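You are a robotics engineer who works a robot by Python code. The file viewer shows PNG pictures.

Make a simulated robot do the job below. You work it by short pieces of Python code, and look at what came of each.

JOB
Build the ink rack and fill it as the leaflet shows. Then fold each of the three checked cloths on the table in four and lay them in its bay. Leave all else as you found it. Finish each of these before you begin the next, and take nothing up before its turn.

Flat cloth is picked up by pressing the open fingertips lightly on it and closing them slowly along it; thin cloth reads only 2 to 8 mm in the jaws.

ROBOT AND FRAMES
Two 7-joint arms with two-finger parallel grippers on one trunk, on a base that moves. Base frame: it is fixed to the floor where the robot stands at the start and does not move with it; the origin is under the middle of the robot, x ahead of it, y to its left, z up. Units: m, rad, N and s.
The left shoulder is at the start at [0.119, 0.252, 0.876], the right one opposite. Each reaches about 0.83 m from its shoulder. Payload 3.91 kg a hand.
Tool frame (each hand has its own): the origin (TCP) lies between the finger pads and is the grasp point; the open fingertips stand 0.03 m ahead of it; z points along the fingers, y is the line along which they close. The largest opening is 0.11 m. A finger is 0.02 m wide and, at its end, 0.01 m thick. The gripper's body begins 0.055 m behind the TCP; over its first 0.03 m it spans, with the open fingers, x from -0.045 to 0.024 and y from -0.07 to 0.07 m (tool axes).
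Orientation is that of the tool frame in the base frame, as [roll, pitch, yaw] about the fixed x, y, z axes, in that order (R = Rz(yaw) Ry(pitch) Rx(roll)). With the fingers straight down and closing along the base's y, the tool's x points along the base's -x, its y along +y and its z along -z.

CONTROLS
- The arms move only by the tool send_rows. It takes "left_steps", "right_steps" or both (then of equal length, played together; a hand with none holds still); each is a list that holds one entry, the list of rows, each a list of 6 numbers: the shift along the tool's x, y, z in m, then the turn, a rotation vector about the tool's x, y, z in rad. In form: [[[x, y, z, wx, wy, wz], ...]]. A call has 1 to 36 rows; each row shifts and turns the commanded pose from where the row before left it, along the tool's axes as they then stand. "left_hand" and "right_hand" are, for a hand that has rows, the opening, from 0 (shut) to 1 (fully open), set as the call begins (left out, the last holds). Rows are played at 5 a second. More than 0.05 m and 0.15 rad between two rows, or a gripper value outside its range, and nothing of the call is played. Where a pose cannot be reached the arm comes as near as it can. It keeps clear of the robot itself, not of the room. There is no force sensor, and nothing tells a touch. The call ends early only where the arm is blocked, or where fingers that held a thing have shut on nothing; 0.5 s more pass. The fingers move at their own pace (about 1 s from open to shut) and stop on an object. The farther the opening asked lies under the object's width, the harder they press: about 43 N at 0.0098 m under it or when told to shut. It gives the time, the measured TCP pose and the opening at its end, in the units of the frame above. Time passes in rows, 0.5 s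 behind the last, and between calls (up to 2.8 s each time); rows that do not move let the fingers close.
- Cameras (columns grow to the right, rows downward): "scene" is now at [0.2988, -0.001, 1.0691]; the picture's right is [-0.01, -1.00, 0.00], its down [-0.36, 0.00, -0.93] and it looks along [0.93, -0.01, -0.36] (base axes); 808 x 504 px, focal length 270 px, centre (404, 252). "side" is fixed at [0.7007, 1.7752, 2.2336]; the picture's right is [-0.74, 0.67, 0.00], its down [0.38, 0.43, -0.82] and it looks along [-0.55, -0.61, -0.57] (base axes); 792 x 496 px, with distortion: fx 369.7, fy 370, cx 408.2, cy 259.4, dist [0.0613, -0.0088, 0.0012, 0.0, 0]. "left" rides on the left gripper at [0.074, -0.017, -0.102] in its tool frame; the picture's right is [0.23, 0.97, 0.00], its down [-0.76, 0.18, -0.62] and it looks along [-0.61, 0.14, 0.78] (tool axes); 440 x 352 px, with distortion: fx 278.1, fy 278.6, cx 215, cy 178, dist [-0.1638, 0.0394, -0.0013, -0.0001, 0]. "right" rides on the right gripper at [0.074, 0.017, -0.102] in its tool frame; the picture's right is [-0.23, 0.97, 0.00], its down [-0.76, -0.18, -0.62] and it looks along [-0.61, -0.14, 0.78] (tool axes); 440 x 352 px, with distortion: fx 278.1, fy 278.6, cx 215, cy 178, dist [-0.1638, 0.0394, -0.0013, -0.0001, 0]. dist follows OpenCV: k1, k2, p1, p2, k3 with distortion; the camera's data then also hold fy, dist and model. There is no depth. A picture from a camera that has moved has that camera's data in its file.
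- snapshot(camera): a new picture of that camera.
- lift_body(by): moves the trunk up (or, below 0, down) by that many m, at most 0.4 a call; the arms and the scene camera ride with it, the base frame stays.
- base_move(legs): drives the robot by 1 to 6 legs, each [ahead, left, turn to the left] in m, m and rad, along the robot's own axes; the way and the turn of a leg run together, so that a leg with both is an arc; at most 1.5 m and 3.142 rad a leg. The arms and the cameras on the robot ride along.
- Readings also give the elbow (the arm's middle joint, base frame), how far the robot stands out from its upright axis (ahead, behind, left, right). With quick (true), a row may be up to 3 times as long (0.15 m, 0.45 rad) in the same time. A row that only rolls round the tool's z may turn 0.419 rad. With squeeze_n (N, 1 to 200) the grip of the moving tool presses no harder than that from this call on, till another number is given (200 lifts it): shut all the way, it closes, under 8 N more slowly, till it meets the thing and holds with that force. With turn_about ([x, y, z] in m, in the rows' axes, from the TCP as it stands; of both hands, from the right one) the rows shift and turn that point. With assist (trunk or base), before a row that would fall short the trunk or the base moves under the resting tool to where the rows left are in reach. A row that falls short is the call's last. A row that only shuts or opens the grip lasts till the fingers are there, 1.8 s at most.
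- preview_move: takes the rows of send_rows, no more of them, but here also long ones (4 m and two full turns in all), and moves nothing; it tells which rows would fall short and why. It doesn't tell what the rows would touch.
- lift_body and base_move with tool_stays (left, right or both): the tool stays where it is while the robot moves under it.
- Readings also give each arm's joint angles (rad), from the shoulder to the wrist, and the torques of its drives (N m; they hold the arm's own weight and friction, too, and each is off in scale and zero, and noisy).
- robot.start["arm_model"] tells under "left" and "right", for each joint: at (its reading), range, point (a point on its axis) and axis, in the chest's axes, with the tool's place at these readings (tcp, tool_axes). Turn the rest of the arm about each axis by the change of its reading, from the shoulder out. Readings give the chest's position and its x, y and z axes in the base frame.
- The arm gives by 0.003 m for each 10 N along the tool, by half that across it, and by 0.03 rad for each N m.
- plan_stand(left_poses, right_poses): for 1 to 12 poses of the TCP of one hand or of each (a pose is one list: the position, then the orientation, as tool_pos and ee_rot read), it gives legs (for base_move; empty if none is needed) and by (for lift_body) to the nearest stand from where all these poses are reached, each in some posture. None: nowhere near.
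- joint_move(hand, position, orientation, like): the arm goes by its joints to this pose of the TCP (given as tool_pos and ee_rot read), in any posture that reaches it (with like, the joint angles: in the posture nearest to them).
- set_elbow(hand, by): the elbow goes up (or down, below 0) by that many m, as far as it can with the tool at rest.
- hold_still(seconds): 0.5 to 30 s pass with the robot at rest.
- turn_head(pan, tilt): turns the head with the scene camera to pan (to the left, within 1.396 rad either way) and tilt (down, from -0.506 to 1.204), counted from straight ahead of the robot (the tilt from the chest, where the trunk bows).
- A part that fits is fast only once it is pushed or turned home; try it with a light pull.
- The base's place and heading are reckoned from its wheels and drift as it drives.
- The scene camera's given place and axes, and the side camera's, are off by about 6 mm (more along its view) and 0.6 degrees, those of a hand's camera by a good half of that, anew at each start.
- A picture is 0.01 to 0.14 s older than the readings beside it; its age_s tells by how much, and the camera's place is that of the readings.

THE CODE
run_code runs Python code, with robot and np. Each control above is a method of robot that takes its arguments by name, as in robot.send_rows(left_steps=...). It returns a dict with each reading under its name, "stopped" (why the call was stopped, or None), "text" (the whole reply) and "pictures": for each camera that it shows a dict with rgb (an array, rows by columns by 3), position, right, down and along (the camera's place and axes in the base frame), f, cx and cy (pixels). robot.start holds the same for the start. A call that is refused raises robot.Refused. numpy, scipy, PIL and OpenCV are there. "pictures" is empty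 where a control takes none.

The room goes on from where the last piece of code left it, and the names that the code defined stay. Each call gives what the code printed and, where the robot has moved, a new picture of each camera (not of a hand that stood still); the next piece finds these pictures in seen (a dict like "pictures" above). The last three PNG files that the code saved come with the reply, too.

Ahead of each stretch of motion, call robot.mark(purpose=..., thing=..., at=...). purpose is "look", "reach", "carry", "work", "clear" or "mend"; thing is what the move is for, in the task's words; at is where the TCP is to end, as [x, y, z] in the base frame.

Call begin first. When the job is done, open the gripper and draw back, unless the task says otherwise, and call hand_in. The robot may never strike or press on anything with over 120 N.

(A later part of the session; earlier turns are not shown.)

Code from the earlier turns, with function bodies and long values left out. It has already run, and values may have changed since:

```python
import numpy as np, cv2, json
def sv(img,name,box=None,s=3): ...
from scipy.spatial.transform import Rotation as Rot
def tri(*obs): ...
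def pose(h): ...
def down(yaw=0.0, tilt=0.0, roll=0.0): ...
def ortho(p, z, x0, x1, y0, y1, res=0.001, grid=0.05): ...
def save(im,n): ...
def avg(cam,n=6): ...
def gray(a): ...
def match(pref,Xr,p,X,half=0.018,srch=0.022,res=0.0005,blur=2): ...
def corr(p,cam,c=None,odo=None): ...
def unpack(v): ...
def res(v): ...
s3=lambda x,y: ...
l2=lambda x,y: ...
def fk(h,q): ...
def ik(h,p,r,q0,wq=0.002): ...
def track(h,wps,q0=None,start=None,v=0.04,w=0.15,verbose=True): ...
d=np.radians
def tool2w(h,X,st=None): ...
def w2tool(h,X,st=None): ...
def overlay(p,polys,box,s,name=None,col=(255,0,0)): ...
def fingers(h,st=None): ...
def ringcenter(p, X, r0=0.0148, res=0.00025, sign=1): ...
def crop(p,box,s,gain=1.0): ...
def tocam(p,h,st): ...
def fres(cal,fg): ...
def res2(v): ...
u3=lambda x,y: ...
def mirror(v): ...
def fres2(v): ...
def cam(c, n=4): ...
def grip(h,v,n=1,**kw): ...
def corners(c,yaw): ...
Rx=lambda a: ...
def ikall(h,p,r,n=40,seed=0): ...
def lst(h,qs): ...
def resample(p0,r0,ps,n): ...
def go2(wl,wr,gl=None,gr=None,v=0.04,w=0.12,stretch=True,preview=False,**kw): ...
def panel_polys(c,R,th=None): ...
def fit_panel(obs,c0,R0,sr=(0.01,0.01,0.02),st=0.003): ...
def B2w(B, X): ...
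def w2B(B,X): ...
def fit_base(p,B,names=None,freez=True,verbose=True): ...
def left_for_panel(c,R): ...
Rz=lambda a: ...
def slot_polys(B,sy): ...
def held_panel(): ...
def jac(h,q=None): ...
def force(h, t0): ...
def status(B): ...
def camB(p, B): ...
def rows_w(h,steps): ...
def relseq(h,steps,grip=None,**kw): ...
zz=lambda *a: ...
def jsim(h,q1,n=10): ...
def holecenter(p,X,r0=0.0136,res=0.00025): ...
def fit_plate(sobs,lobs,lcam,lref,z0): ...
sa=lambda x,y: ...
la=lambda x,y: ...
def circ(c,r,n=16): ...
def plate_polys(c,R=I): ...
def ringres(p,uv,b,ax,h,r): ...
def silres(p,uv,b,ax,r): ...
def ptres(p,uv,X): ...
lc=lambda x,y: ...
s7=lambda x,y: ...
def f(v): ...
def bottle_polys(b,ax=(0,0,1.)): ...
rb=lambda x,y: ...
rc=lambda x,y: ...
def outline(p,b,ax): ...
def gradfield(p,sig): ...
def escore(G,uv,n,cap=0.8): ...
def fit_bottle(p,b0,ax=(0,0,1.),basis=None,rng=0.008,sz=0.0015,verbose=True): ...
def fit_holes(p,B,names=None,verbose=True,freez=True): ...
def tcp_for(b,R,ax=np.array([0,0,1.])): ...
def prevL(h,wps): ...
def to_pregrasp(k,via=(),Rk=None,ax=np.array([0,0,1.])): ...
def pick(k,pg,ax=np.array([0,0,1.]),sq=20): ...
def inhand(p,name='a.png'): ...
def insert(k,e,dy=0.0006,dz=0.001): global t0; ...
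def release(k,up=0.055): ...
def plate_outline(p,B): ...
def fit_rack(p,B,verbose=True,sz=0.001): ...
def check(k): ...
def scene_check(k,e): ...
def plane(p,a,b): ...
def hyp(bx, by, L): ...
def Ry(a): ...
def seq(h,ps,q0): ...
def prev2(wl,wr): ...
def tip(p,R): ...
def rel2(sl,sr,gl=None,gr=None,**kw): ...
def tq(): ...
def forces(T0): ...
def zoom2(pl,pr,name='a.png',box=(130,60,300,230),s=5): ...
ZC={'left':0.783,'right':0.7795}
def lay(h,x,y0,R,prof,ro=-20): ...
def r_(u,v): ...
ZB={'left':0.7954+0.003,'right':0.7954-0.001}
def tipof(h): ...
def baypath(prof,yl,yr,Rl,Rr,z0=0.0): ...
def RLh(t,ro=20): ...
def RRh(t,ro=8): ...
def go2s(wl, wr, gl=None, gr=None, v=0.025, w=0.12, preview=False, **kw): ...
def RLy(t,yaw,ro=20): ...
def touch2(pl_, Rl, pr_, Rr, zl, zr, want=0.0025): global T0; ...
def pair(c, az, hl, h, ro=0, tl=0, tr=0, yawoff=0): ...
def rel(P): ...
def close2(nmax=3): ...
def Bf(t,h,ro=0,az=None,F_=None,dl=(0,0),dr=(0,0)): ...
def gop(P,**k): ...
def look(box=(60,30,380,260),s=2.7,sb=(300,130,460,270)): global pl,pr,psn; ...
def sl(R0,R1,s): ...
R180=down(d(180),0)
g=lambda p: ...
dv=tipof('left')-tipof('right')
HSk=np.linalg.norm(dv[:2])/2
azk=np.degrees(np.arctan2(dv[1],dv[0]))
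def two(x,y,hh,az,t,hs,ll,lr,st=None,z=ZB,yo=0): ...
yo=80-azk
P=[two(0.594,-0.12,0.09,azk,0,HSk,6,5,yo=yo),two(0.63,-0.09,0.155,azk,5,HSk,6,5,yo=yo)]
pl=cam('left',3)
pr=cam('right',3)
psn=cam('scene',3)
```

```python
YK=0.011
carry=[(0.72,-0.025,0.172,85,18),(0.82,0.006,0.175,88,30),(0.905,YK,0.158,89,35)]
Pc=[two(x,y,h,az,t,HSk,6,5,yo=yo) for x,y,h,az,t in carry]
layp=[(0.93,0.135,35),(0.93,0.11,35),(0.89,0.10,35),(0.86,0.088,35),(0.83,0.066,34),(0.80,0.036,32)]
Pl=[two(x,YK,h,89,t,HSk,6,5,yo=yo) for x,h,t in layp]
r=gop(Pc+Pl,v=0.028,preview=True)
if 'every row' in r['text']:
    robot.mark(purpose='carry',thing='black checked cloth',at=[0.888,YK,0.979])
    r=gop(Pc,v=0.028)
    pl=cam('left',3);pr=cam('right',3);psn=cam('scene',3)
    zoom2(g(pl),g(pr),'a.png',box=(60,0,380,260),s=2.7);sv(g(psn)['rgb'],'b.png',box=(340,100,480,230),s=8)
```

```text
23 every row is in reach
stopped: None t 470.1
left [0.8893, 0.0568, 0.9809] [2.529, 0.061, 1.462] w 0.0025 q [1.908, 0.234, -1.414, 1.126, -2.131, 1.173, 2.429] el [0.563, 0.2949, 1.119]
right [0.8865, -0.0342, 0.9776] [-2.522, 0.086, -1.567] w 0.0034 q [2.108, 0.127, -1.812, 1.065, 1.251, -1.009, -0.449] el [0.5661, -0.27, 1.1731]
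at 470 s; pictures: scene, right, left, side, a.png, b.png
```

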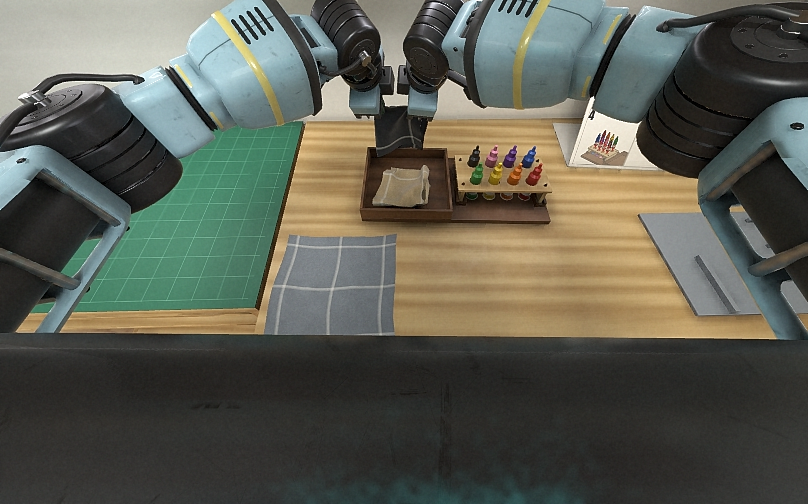

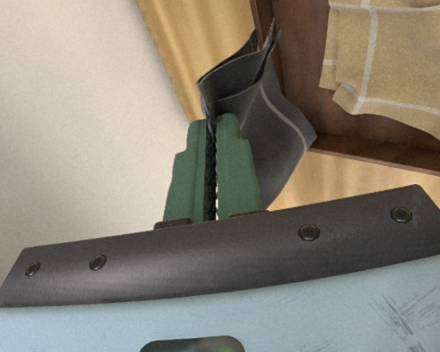

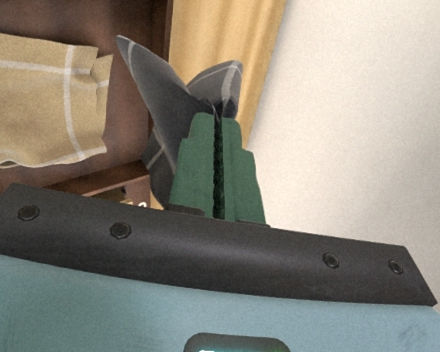

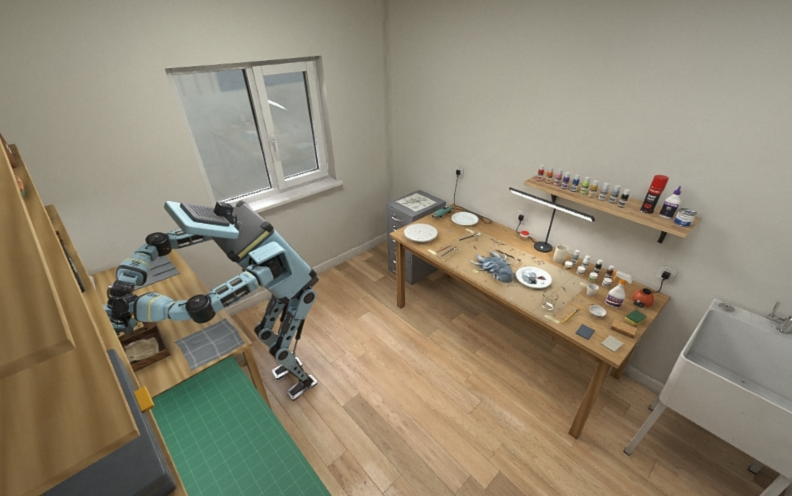

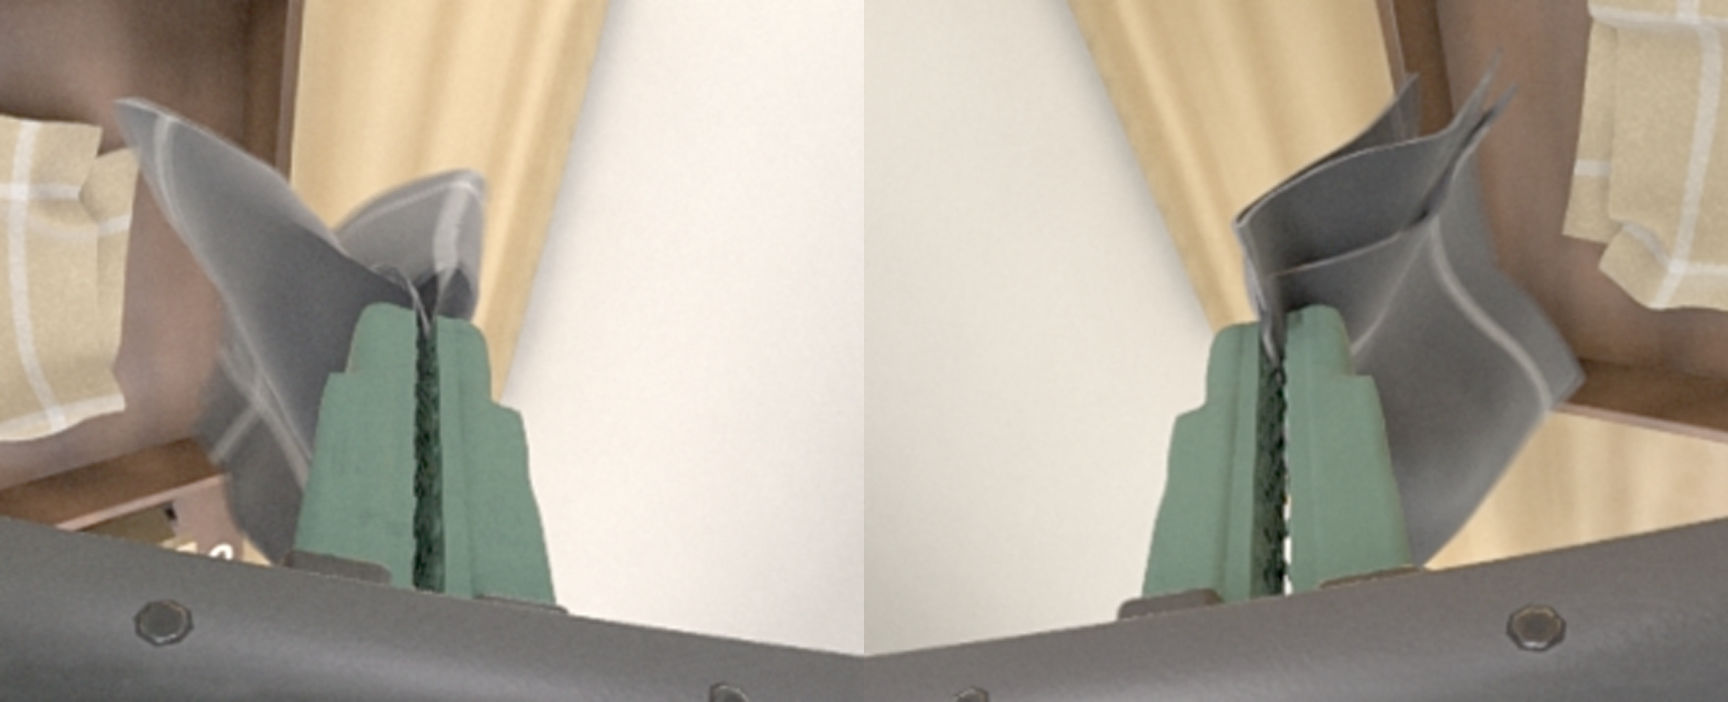

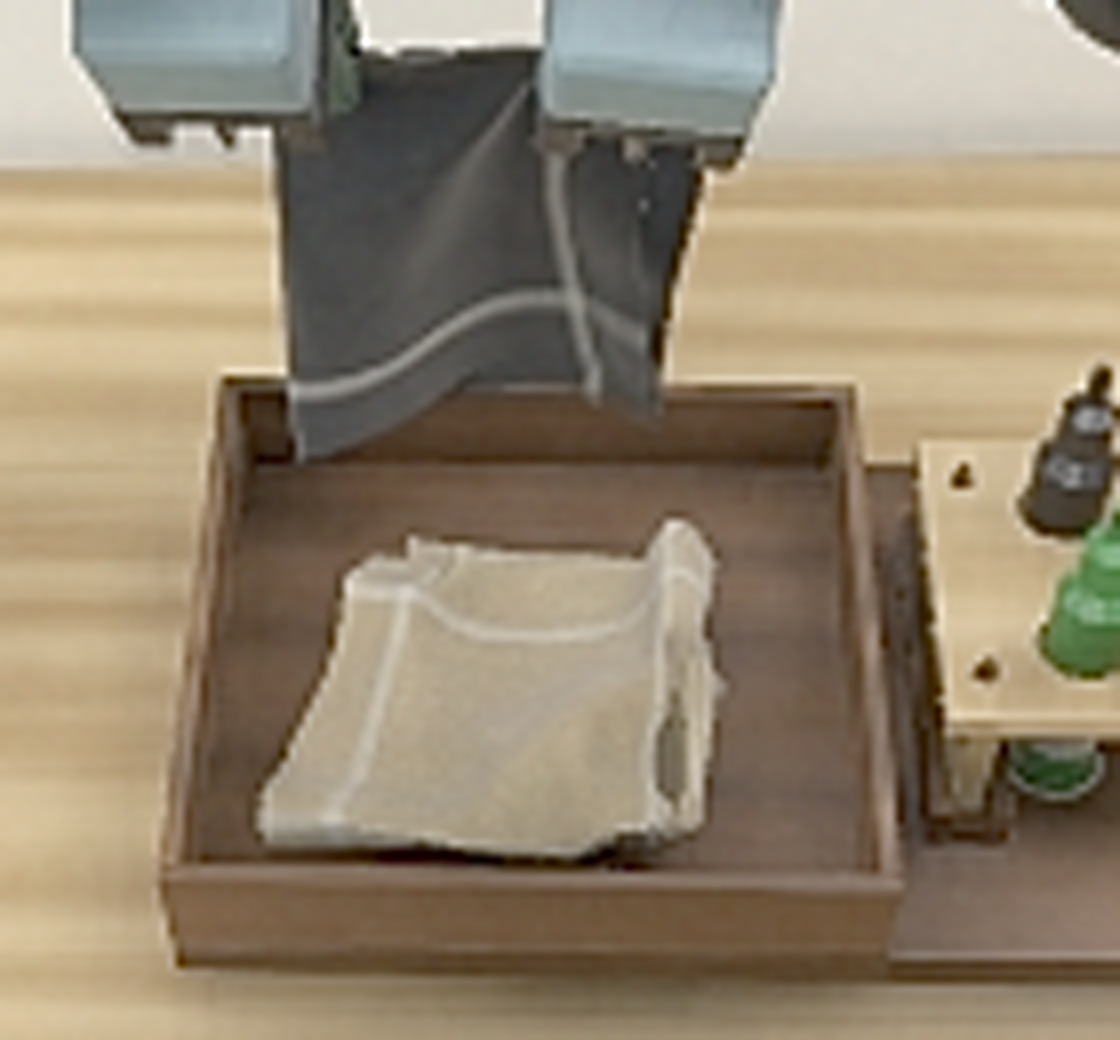

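```python
pl=cam('left',3);pr=cam('right',3);psn=cam('scene',3)
L=lambda X,Y:(X/2.7+60,Y/2.7);Rr_=lambda X,Y:((X-864)/2.7+60,Y/2.7)
print('near tube',tri((pl,L(115,103)),(pr,Rr_(1583,380))))
print('near open',tri((pl,L(197,435)),(pr,Rr_(1510,95))))
print('near open s',tri((psn,(340+658/8,100+415/8)),(pr,Rr_(1510,95))))
print(tipof('left'),tipof('right'))
save(ortho(psn,0.805,0.72,0.96,-0.12,0.12,0.0003),'a.png')
zoom2(g(pl),g(pr),'b.png',box=(0,0,440,230),s=2)
```

```text
near tube (array([0.8832, 0.0621, 0.8303]), [0.00013159316629677518, 0.00013159316629649285])
near open (array([ 0.8936, -0.0485,  0.8561]), [0.002225435941816956, 0.0022254359418167856])
near open s (array([ 0.894 , -0.0465,  0.8491]), [0.0001518163354601965, 0.0001518163354601283])
[0.9063 0.0534 0.9564] [ 0.9039 -0.032   0.9533]
at 472 s; pictures: a.png, b.png
```

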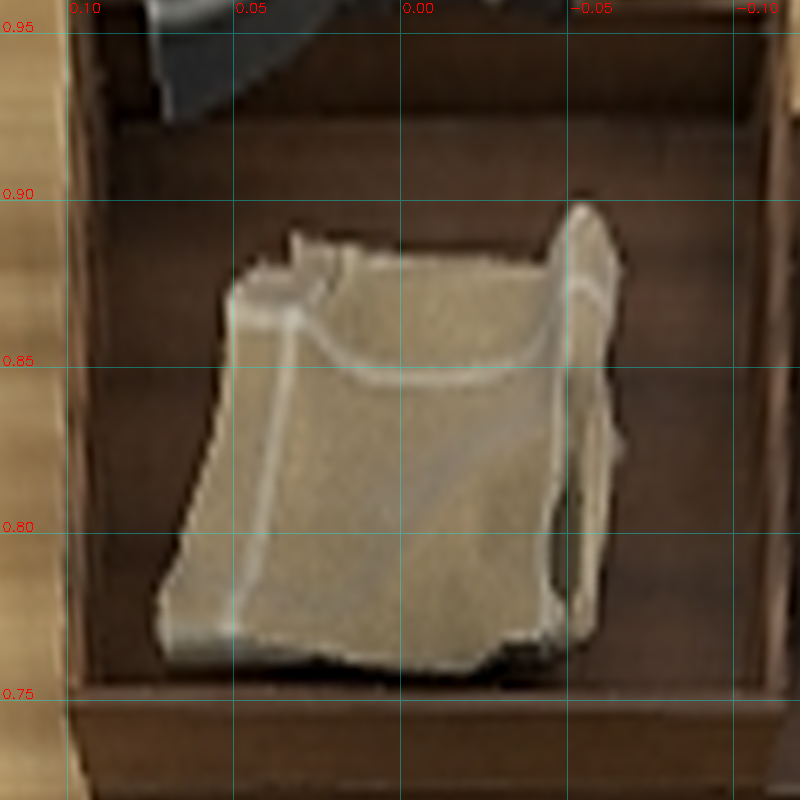

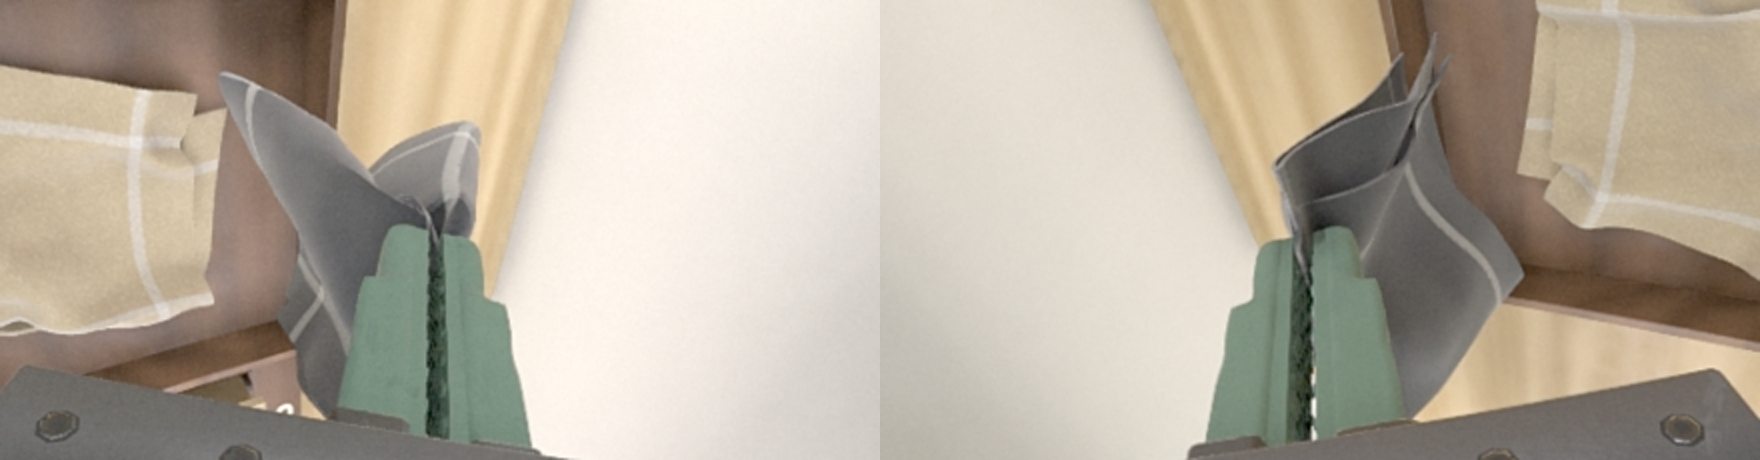

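```python
robot.mark(purpose='carry',thing='black checked cloth',at=[0.776,YK,0.856])
layp=[(0.928,0.142,35),(0.93,0.123,35),(0.895,0.115,35),(0.862,0.103,35),(0.83,0.082,34),(0.805,0.056,33),(0.792,0.034,31)]
Pl=[two(x,YK,h,89,t,HSk,6,5,yo=yo) for x,h,t in layp]
r=gop(Pl,v=0.018)
def look2():
    global pl,pr,psn
    pl=cam('left',3);pr=cam('right',3);psn=cam('scene',3)
    zoom2(g(pl),dict(rgb=np.roll(g(pr)['rgb'],100,1)),'a.png',box=(120,0,420,240),s=3)
    sv(g(psn)['rgb'],'b.png',box=(340,120,480,235),s=8)
look2()
```

```text
stopped: None t 475.0
left [0.7769, 0.0557, 0.8574] [2.6, 0.079, 1.475] w 0.0025 q [1.693, 0.398, -1.517, 1.567, -2.337, 1.199, 2.777] el [0.536, 0.3481, 1.051]
right [0.7753, -0.0345, 0.8543] [-2.595, 0.094, -1.573] w 0.0034 q [1.981, 0.251, -1.936, 1.51, 0.972, -1.016, -0.007] el [0.5621, -0.313, 1.1291]
at 475 s; pictures: scene, right, left, side, a.png, b.png
```

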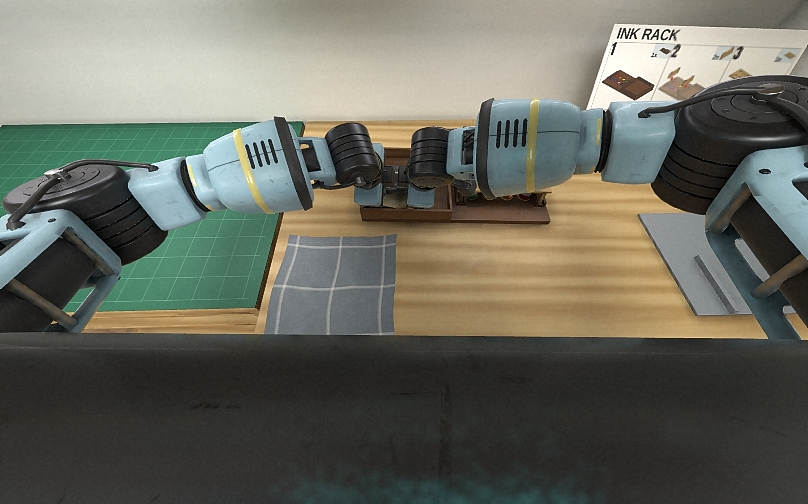

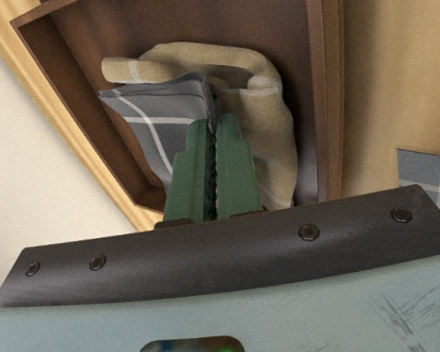

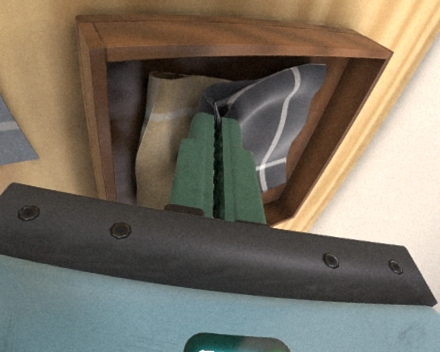

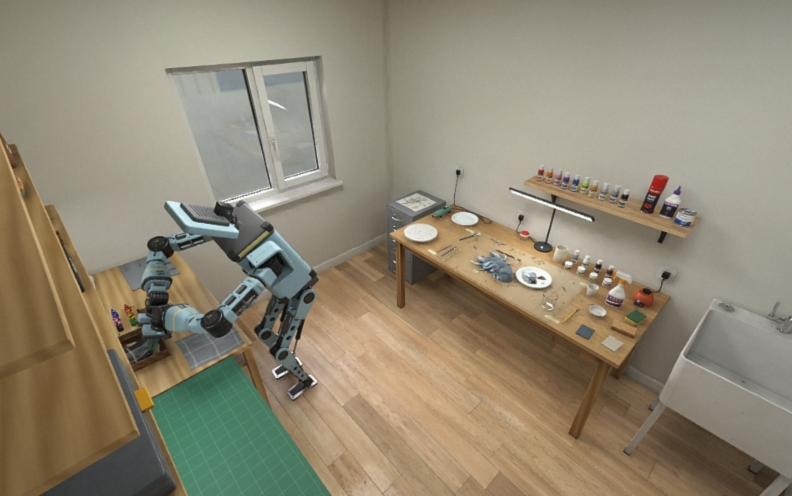

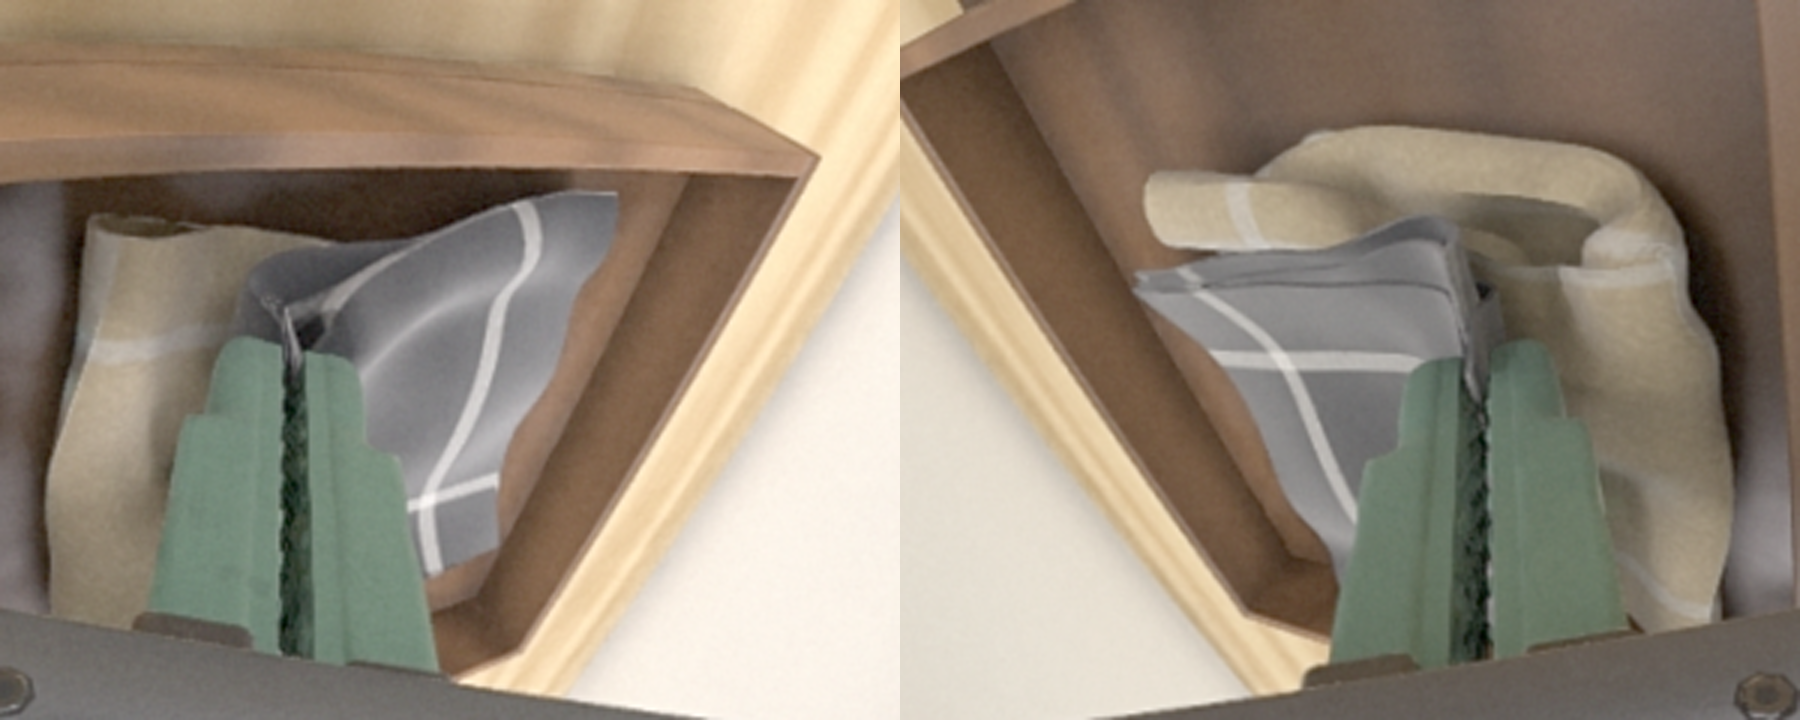

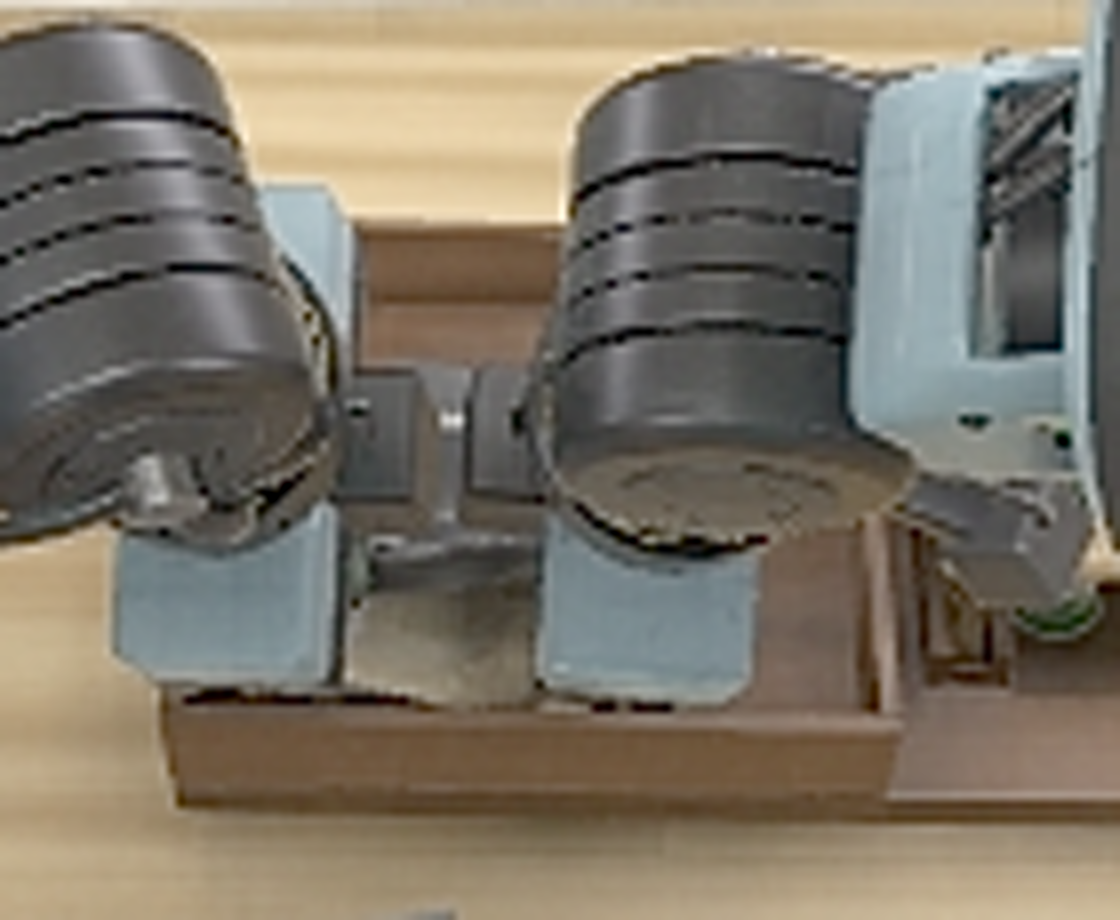

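```python
r=gop([two(0.785,YK,0.029,89,30,HSk,6,5,yo=yo)],v=0.012)
robot.mark(purpose='clear',thing='black checked cloth',at=[0.755,YK,0.925])
rel2([[0,0,0]],[[0,0,0]],0.18,0.18)
Pl=[two(x,YK,h,89,t,hs,6,5,yo=yo) for x,h,t,hs in [(0.771,0.032,29,HSk),(0.762,0.056,27,HSk),(0.765,0.105,22,0.052)]]
r=gop(Pl,v=0.018)
look2()
zoom2(g(pl),g(pr),'a.png',box=(110,0,340,200),s=3.8)
a=ortho(g(pl)|{k:v for k,v in pl.items() if k!='rgb'},0.815,0.72,0.95,-0.12,0.11,0.0003);b=ortho(g(pr)|{k:v for k,v in pr.items() if k!='rgb'},0.815,0.72,0.95,-0.12,0.11,0.0003)
save(np.hstack([a,b]),'c.png')
```

```text
stopped: None t 475.8
left [0.7713, 0.0568, 0.8533] [2.62, 0.07, 1.468] w 0.0025 q [1.688, 0.403, -1.52, 1.578, -2.325, 1.208, 2.766] el [0.535, 0.3501, 1.0502]
right [0.7696, -0.0337, 0.8485] [-2.619, 0.094, -1.574] w 0.0034 q [1.972, 0.251, -1.934, 1.511, 0.988, -1.019, -0.014] el [0.5619, -0.313, 1.126]
stopped: None t 476.3
left [0.7713, 0.0569, 0.8532] [2.62, 0.07, 1.468] w 0.0196 q [1.688, 0.403, -1.52, 1.576, -2.325, 1.208, 2.766] el [0.535, 0.3501, 1.0502]
right [0.7697, -0.0338, 0.8485] [-2.619, 0.094, -1.574] w 0.0193 q [1.972, 0.251, -1.934, 1.511, 0.988, -1.019, -0.014] el [0.5619, -0.313, 1.126]
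stopped: None t 478.0
left [0.7549, 0.0662, 0.9315] [2.754, 0.087, 1.482] w 0.0196 q [1.829, 0.44, -1.443, 1.644, -2.049, 1.379, 2.709] el [0.543, 0.362, 1.094]
right [0.7529, -0.0435, 0.9277] [-2.761, 0.091, -1.585] w 0.0193 q [2.114, 0.312, -1.838, 1.583, 1.295, -1.154, -0.173] el [0.5579, -0.332, 1.1729]
at 478 s; pictures: scene, right, left, side, b.png, a.png, c.png
```

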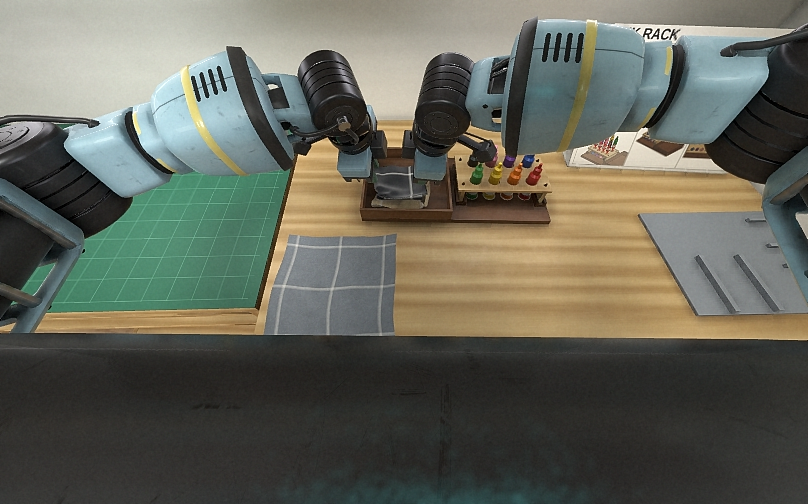

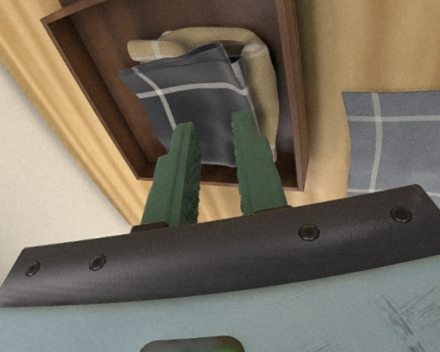

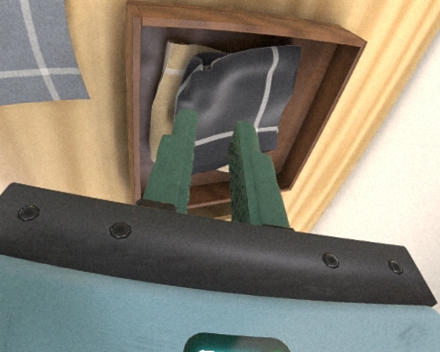

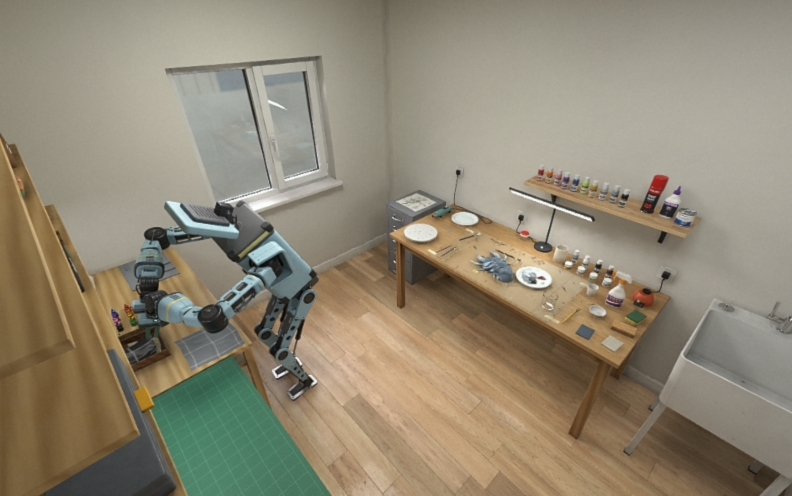

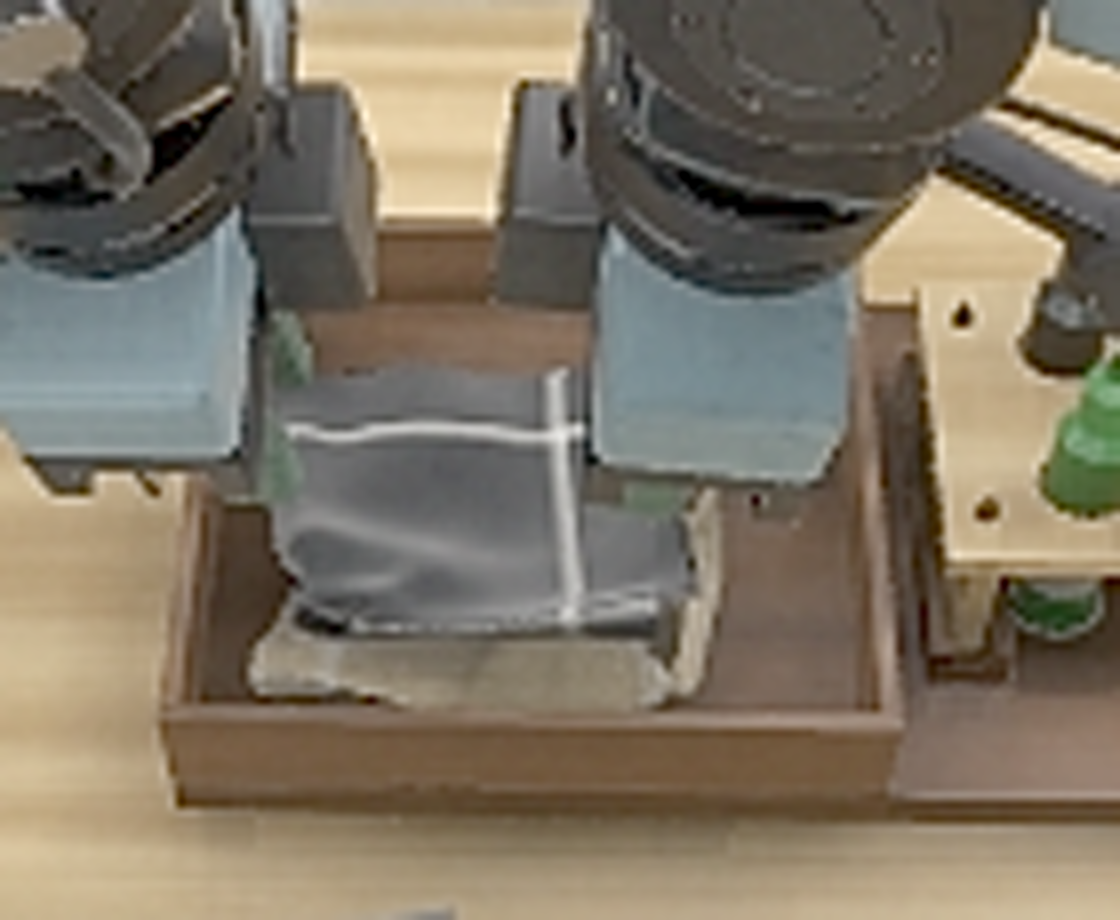

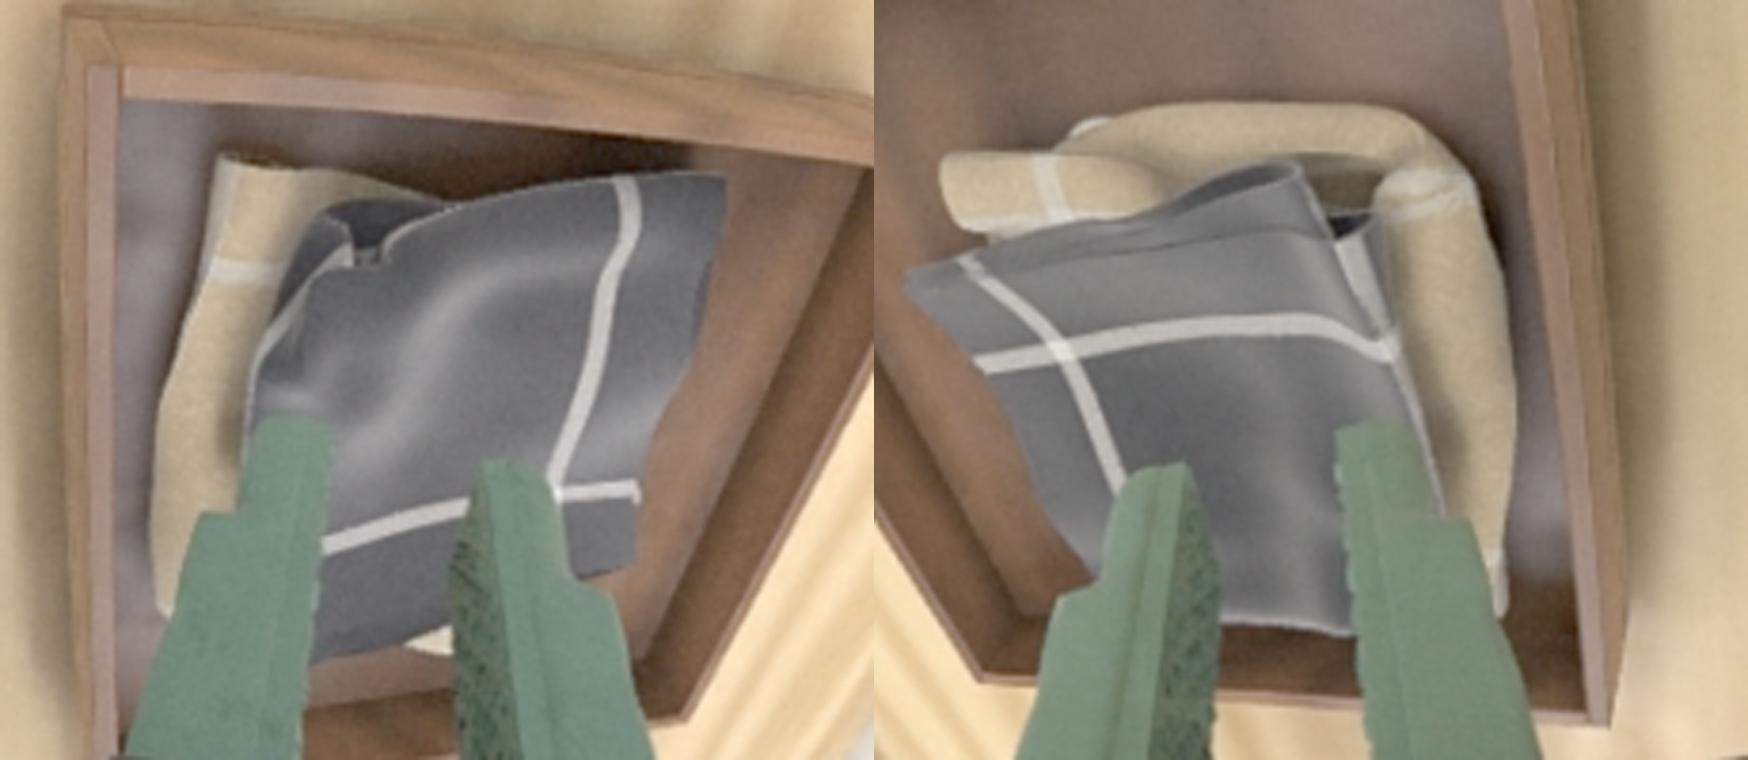

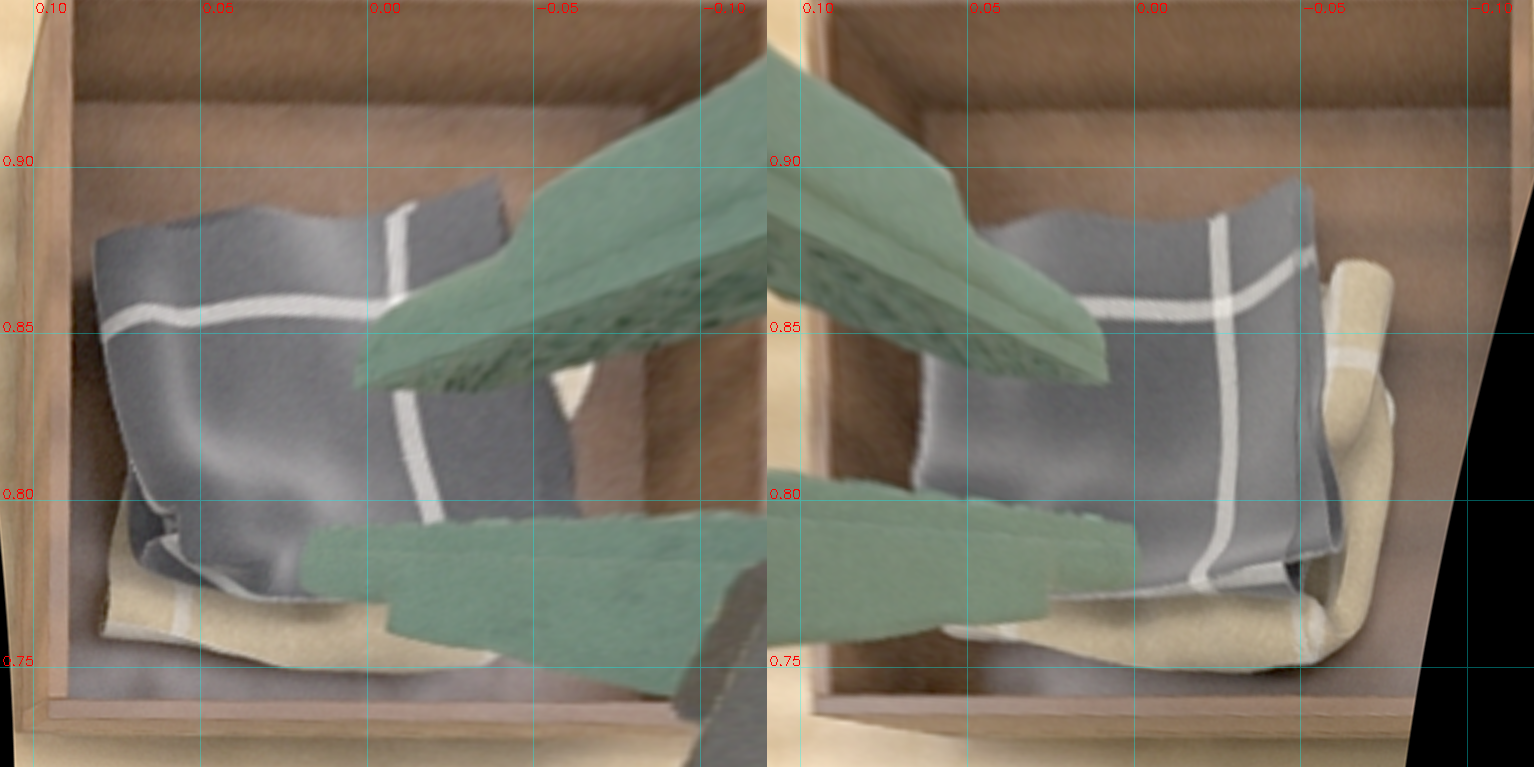

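```python
pl=cam('left',10);pr=cam('right',10)
g2=lambda p:(255*(p['rgb']/255.)**0.5).astype('u1')
sv(g2(pr),'a.png',box=(110,25,260,110),s=11);sv(g2(pl),'b.png',box=(165,30,315,170),s=8)
p=avg('side',12);sv(g2(p),'c.png',box=(115,320,180,375),s=18)
```

```text
at 478 s; pictures: a.png, b.png, c.png
```

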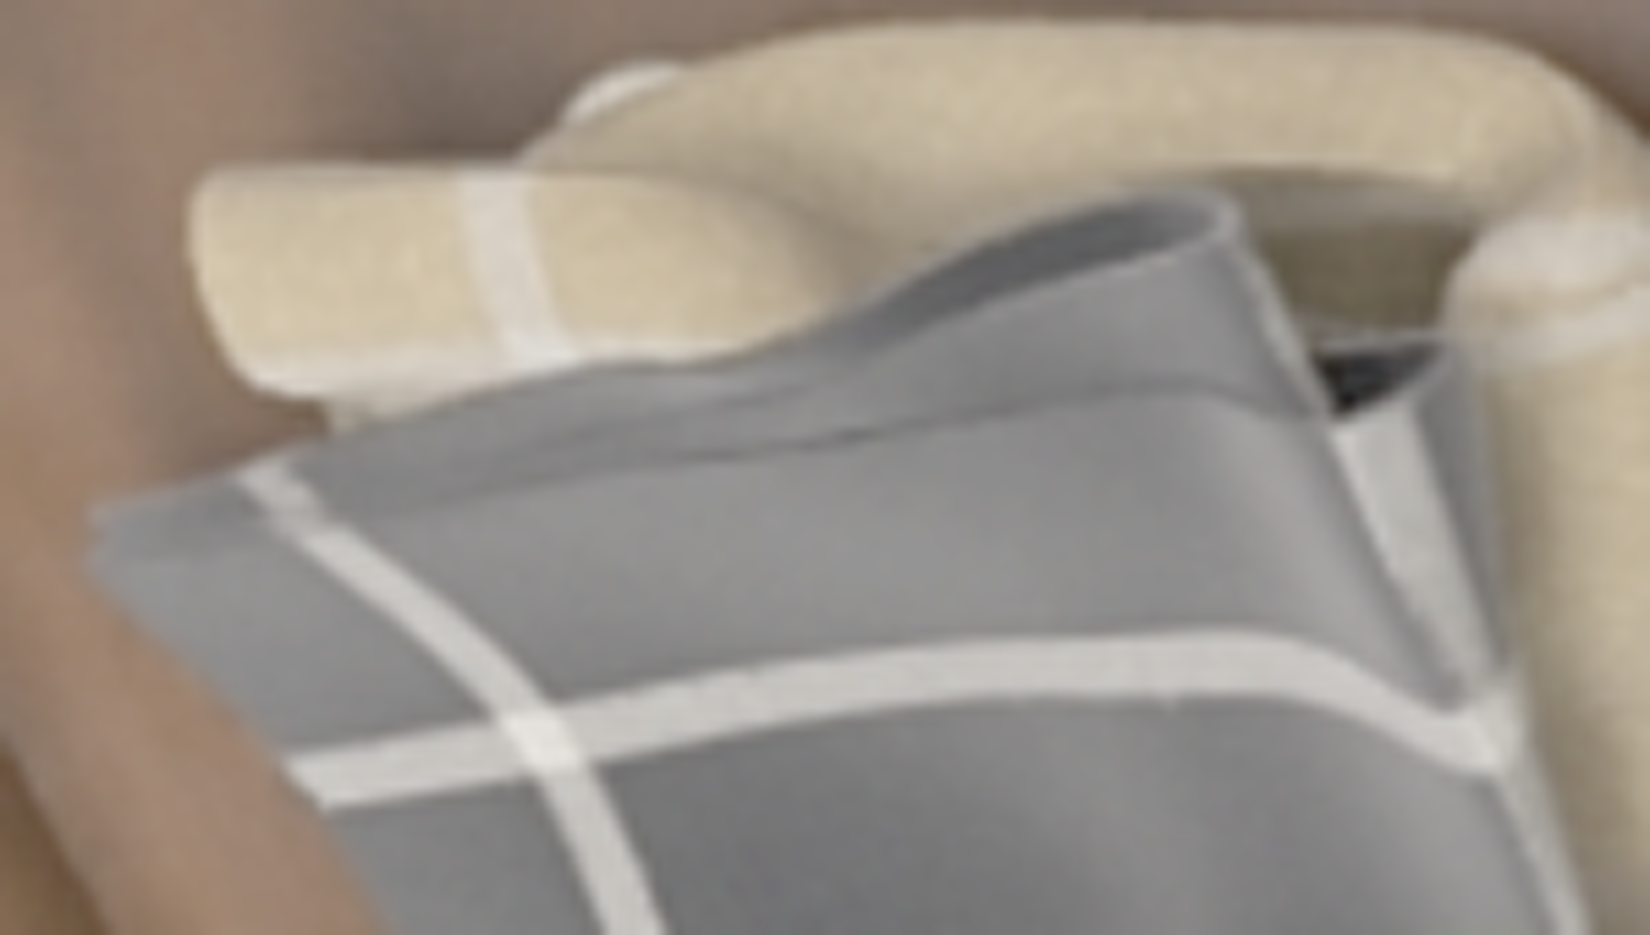

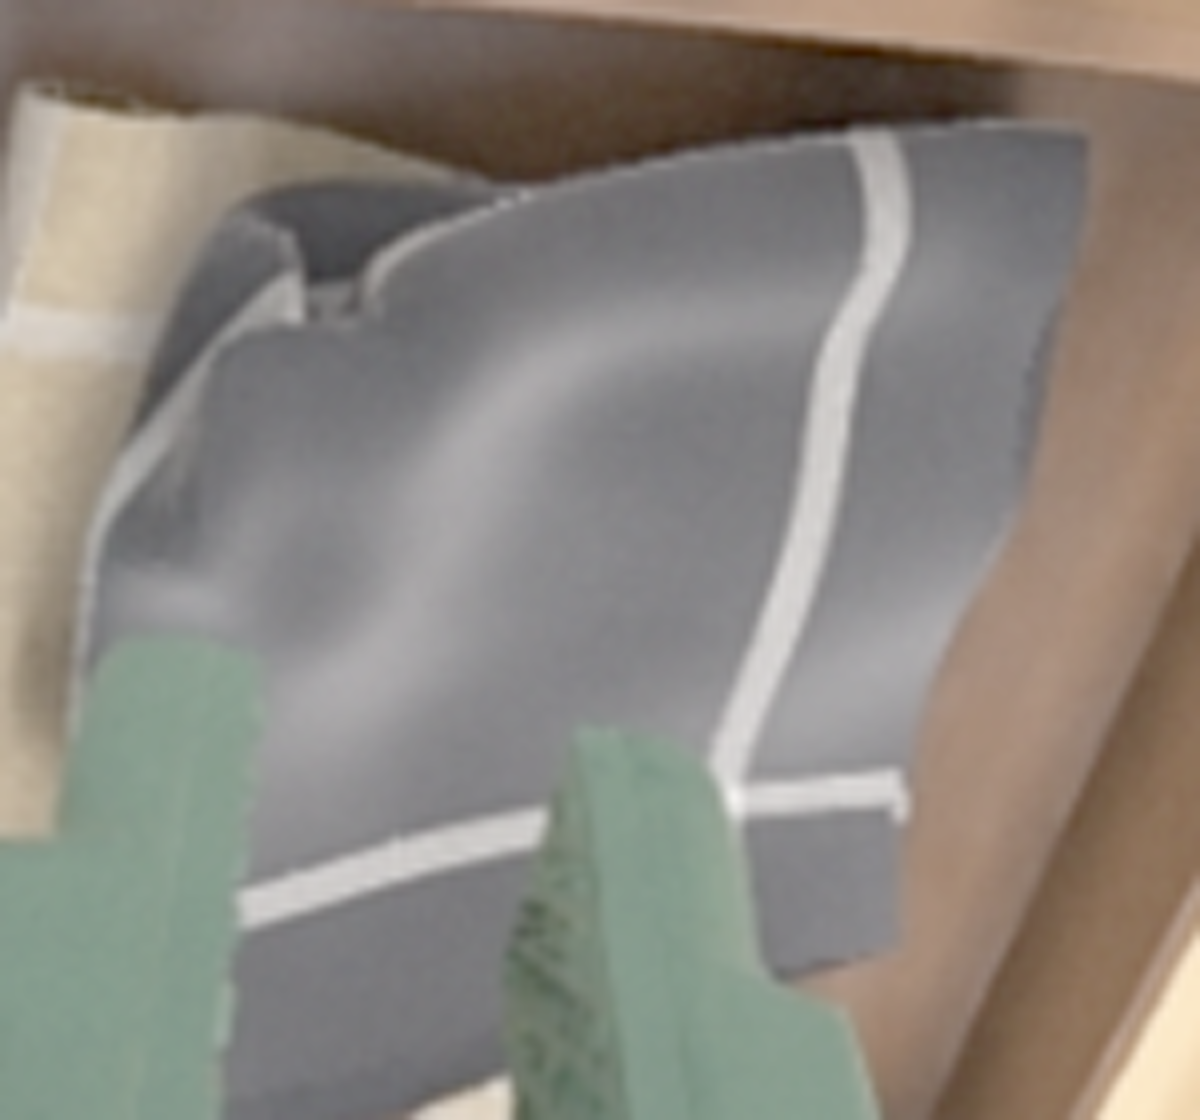

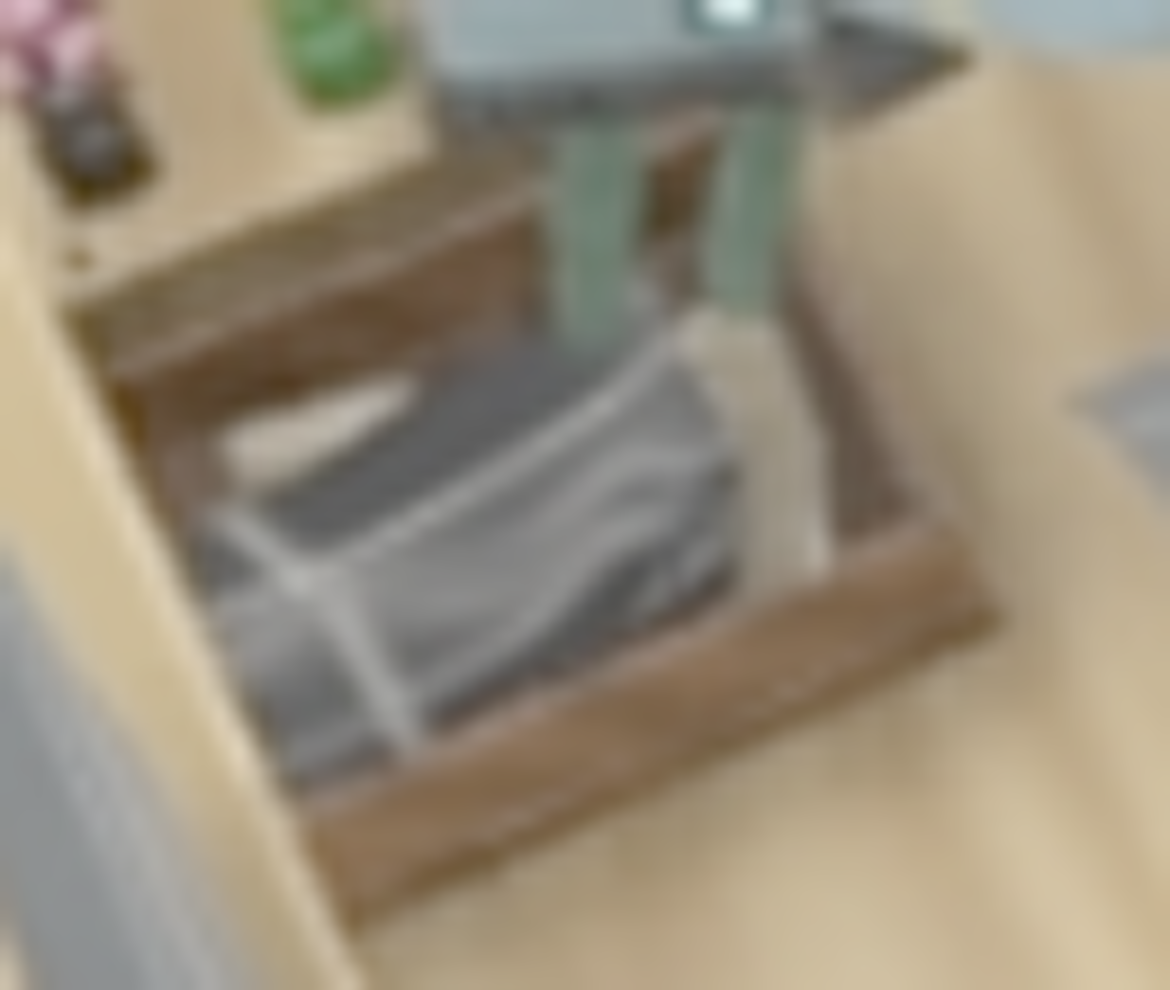

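```python
R0_=down(d(0),0);Rl0,Rr0=pose('left')[1],pose('right')[1]
P=[]
for s,c,sep,h in [(0.12,(0.725,0.03),0.125,0.125),(0.45,(0.64,0.09),0.17,0.108),(0.8,(0.58,0.128),0.195,0.078)]:
    az=89*(1-s);e=np.array([np.cos(d(az)),np.sin(d(az))]);c=np.array(c)
    P.append((tip([*(c+e*sep/2),ZC['left']+h],sl(Rl0,R180,s)),tip([*(c-e*sep/2),ZC['right']+h],sl(Rr0,R0_,s))))
P.append((tip([0.664,0.145,ZC['left']+0.045],R180),tip([0.465,0.137,ZC['right']+0.045],R0_)))
print(np.degrees((Rl0.inv()*R180).as_rotvec()),np.degrees((Rr0.inv()*R0_).as_rotvec()))
r=gop(P,v=0.032,w=0.14,preview=True)
```

```text
[ 21.646  -12.4728  84.6706] [-13.1481  20.9533  86.9601]
14 every row is in reach
at 478 s; pictures: scene, side
```

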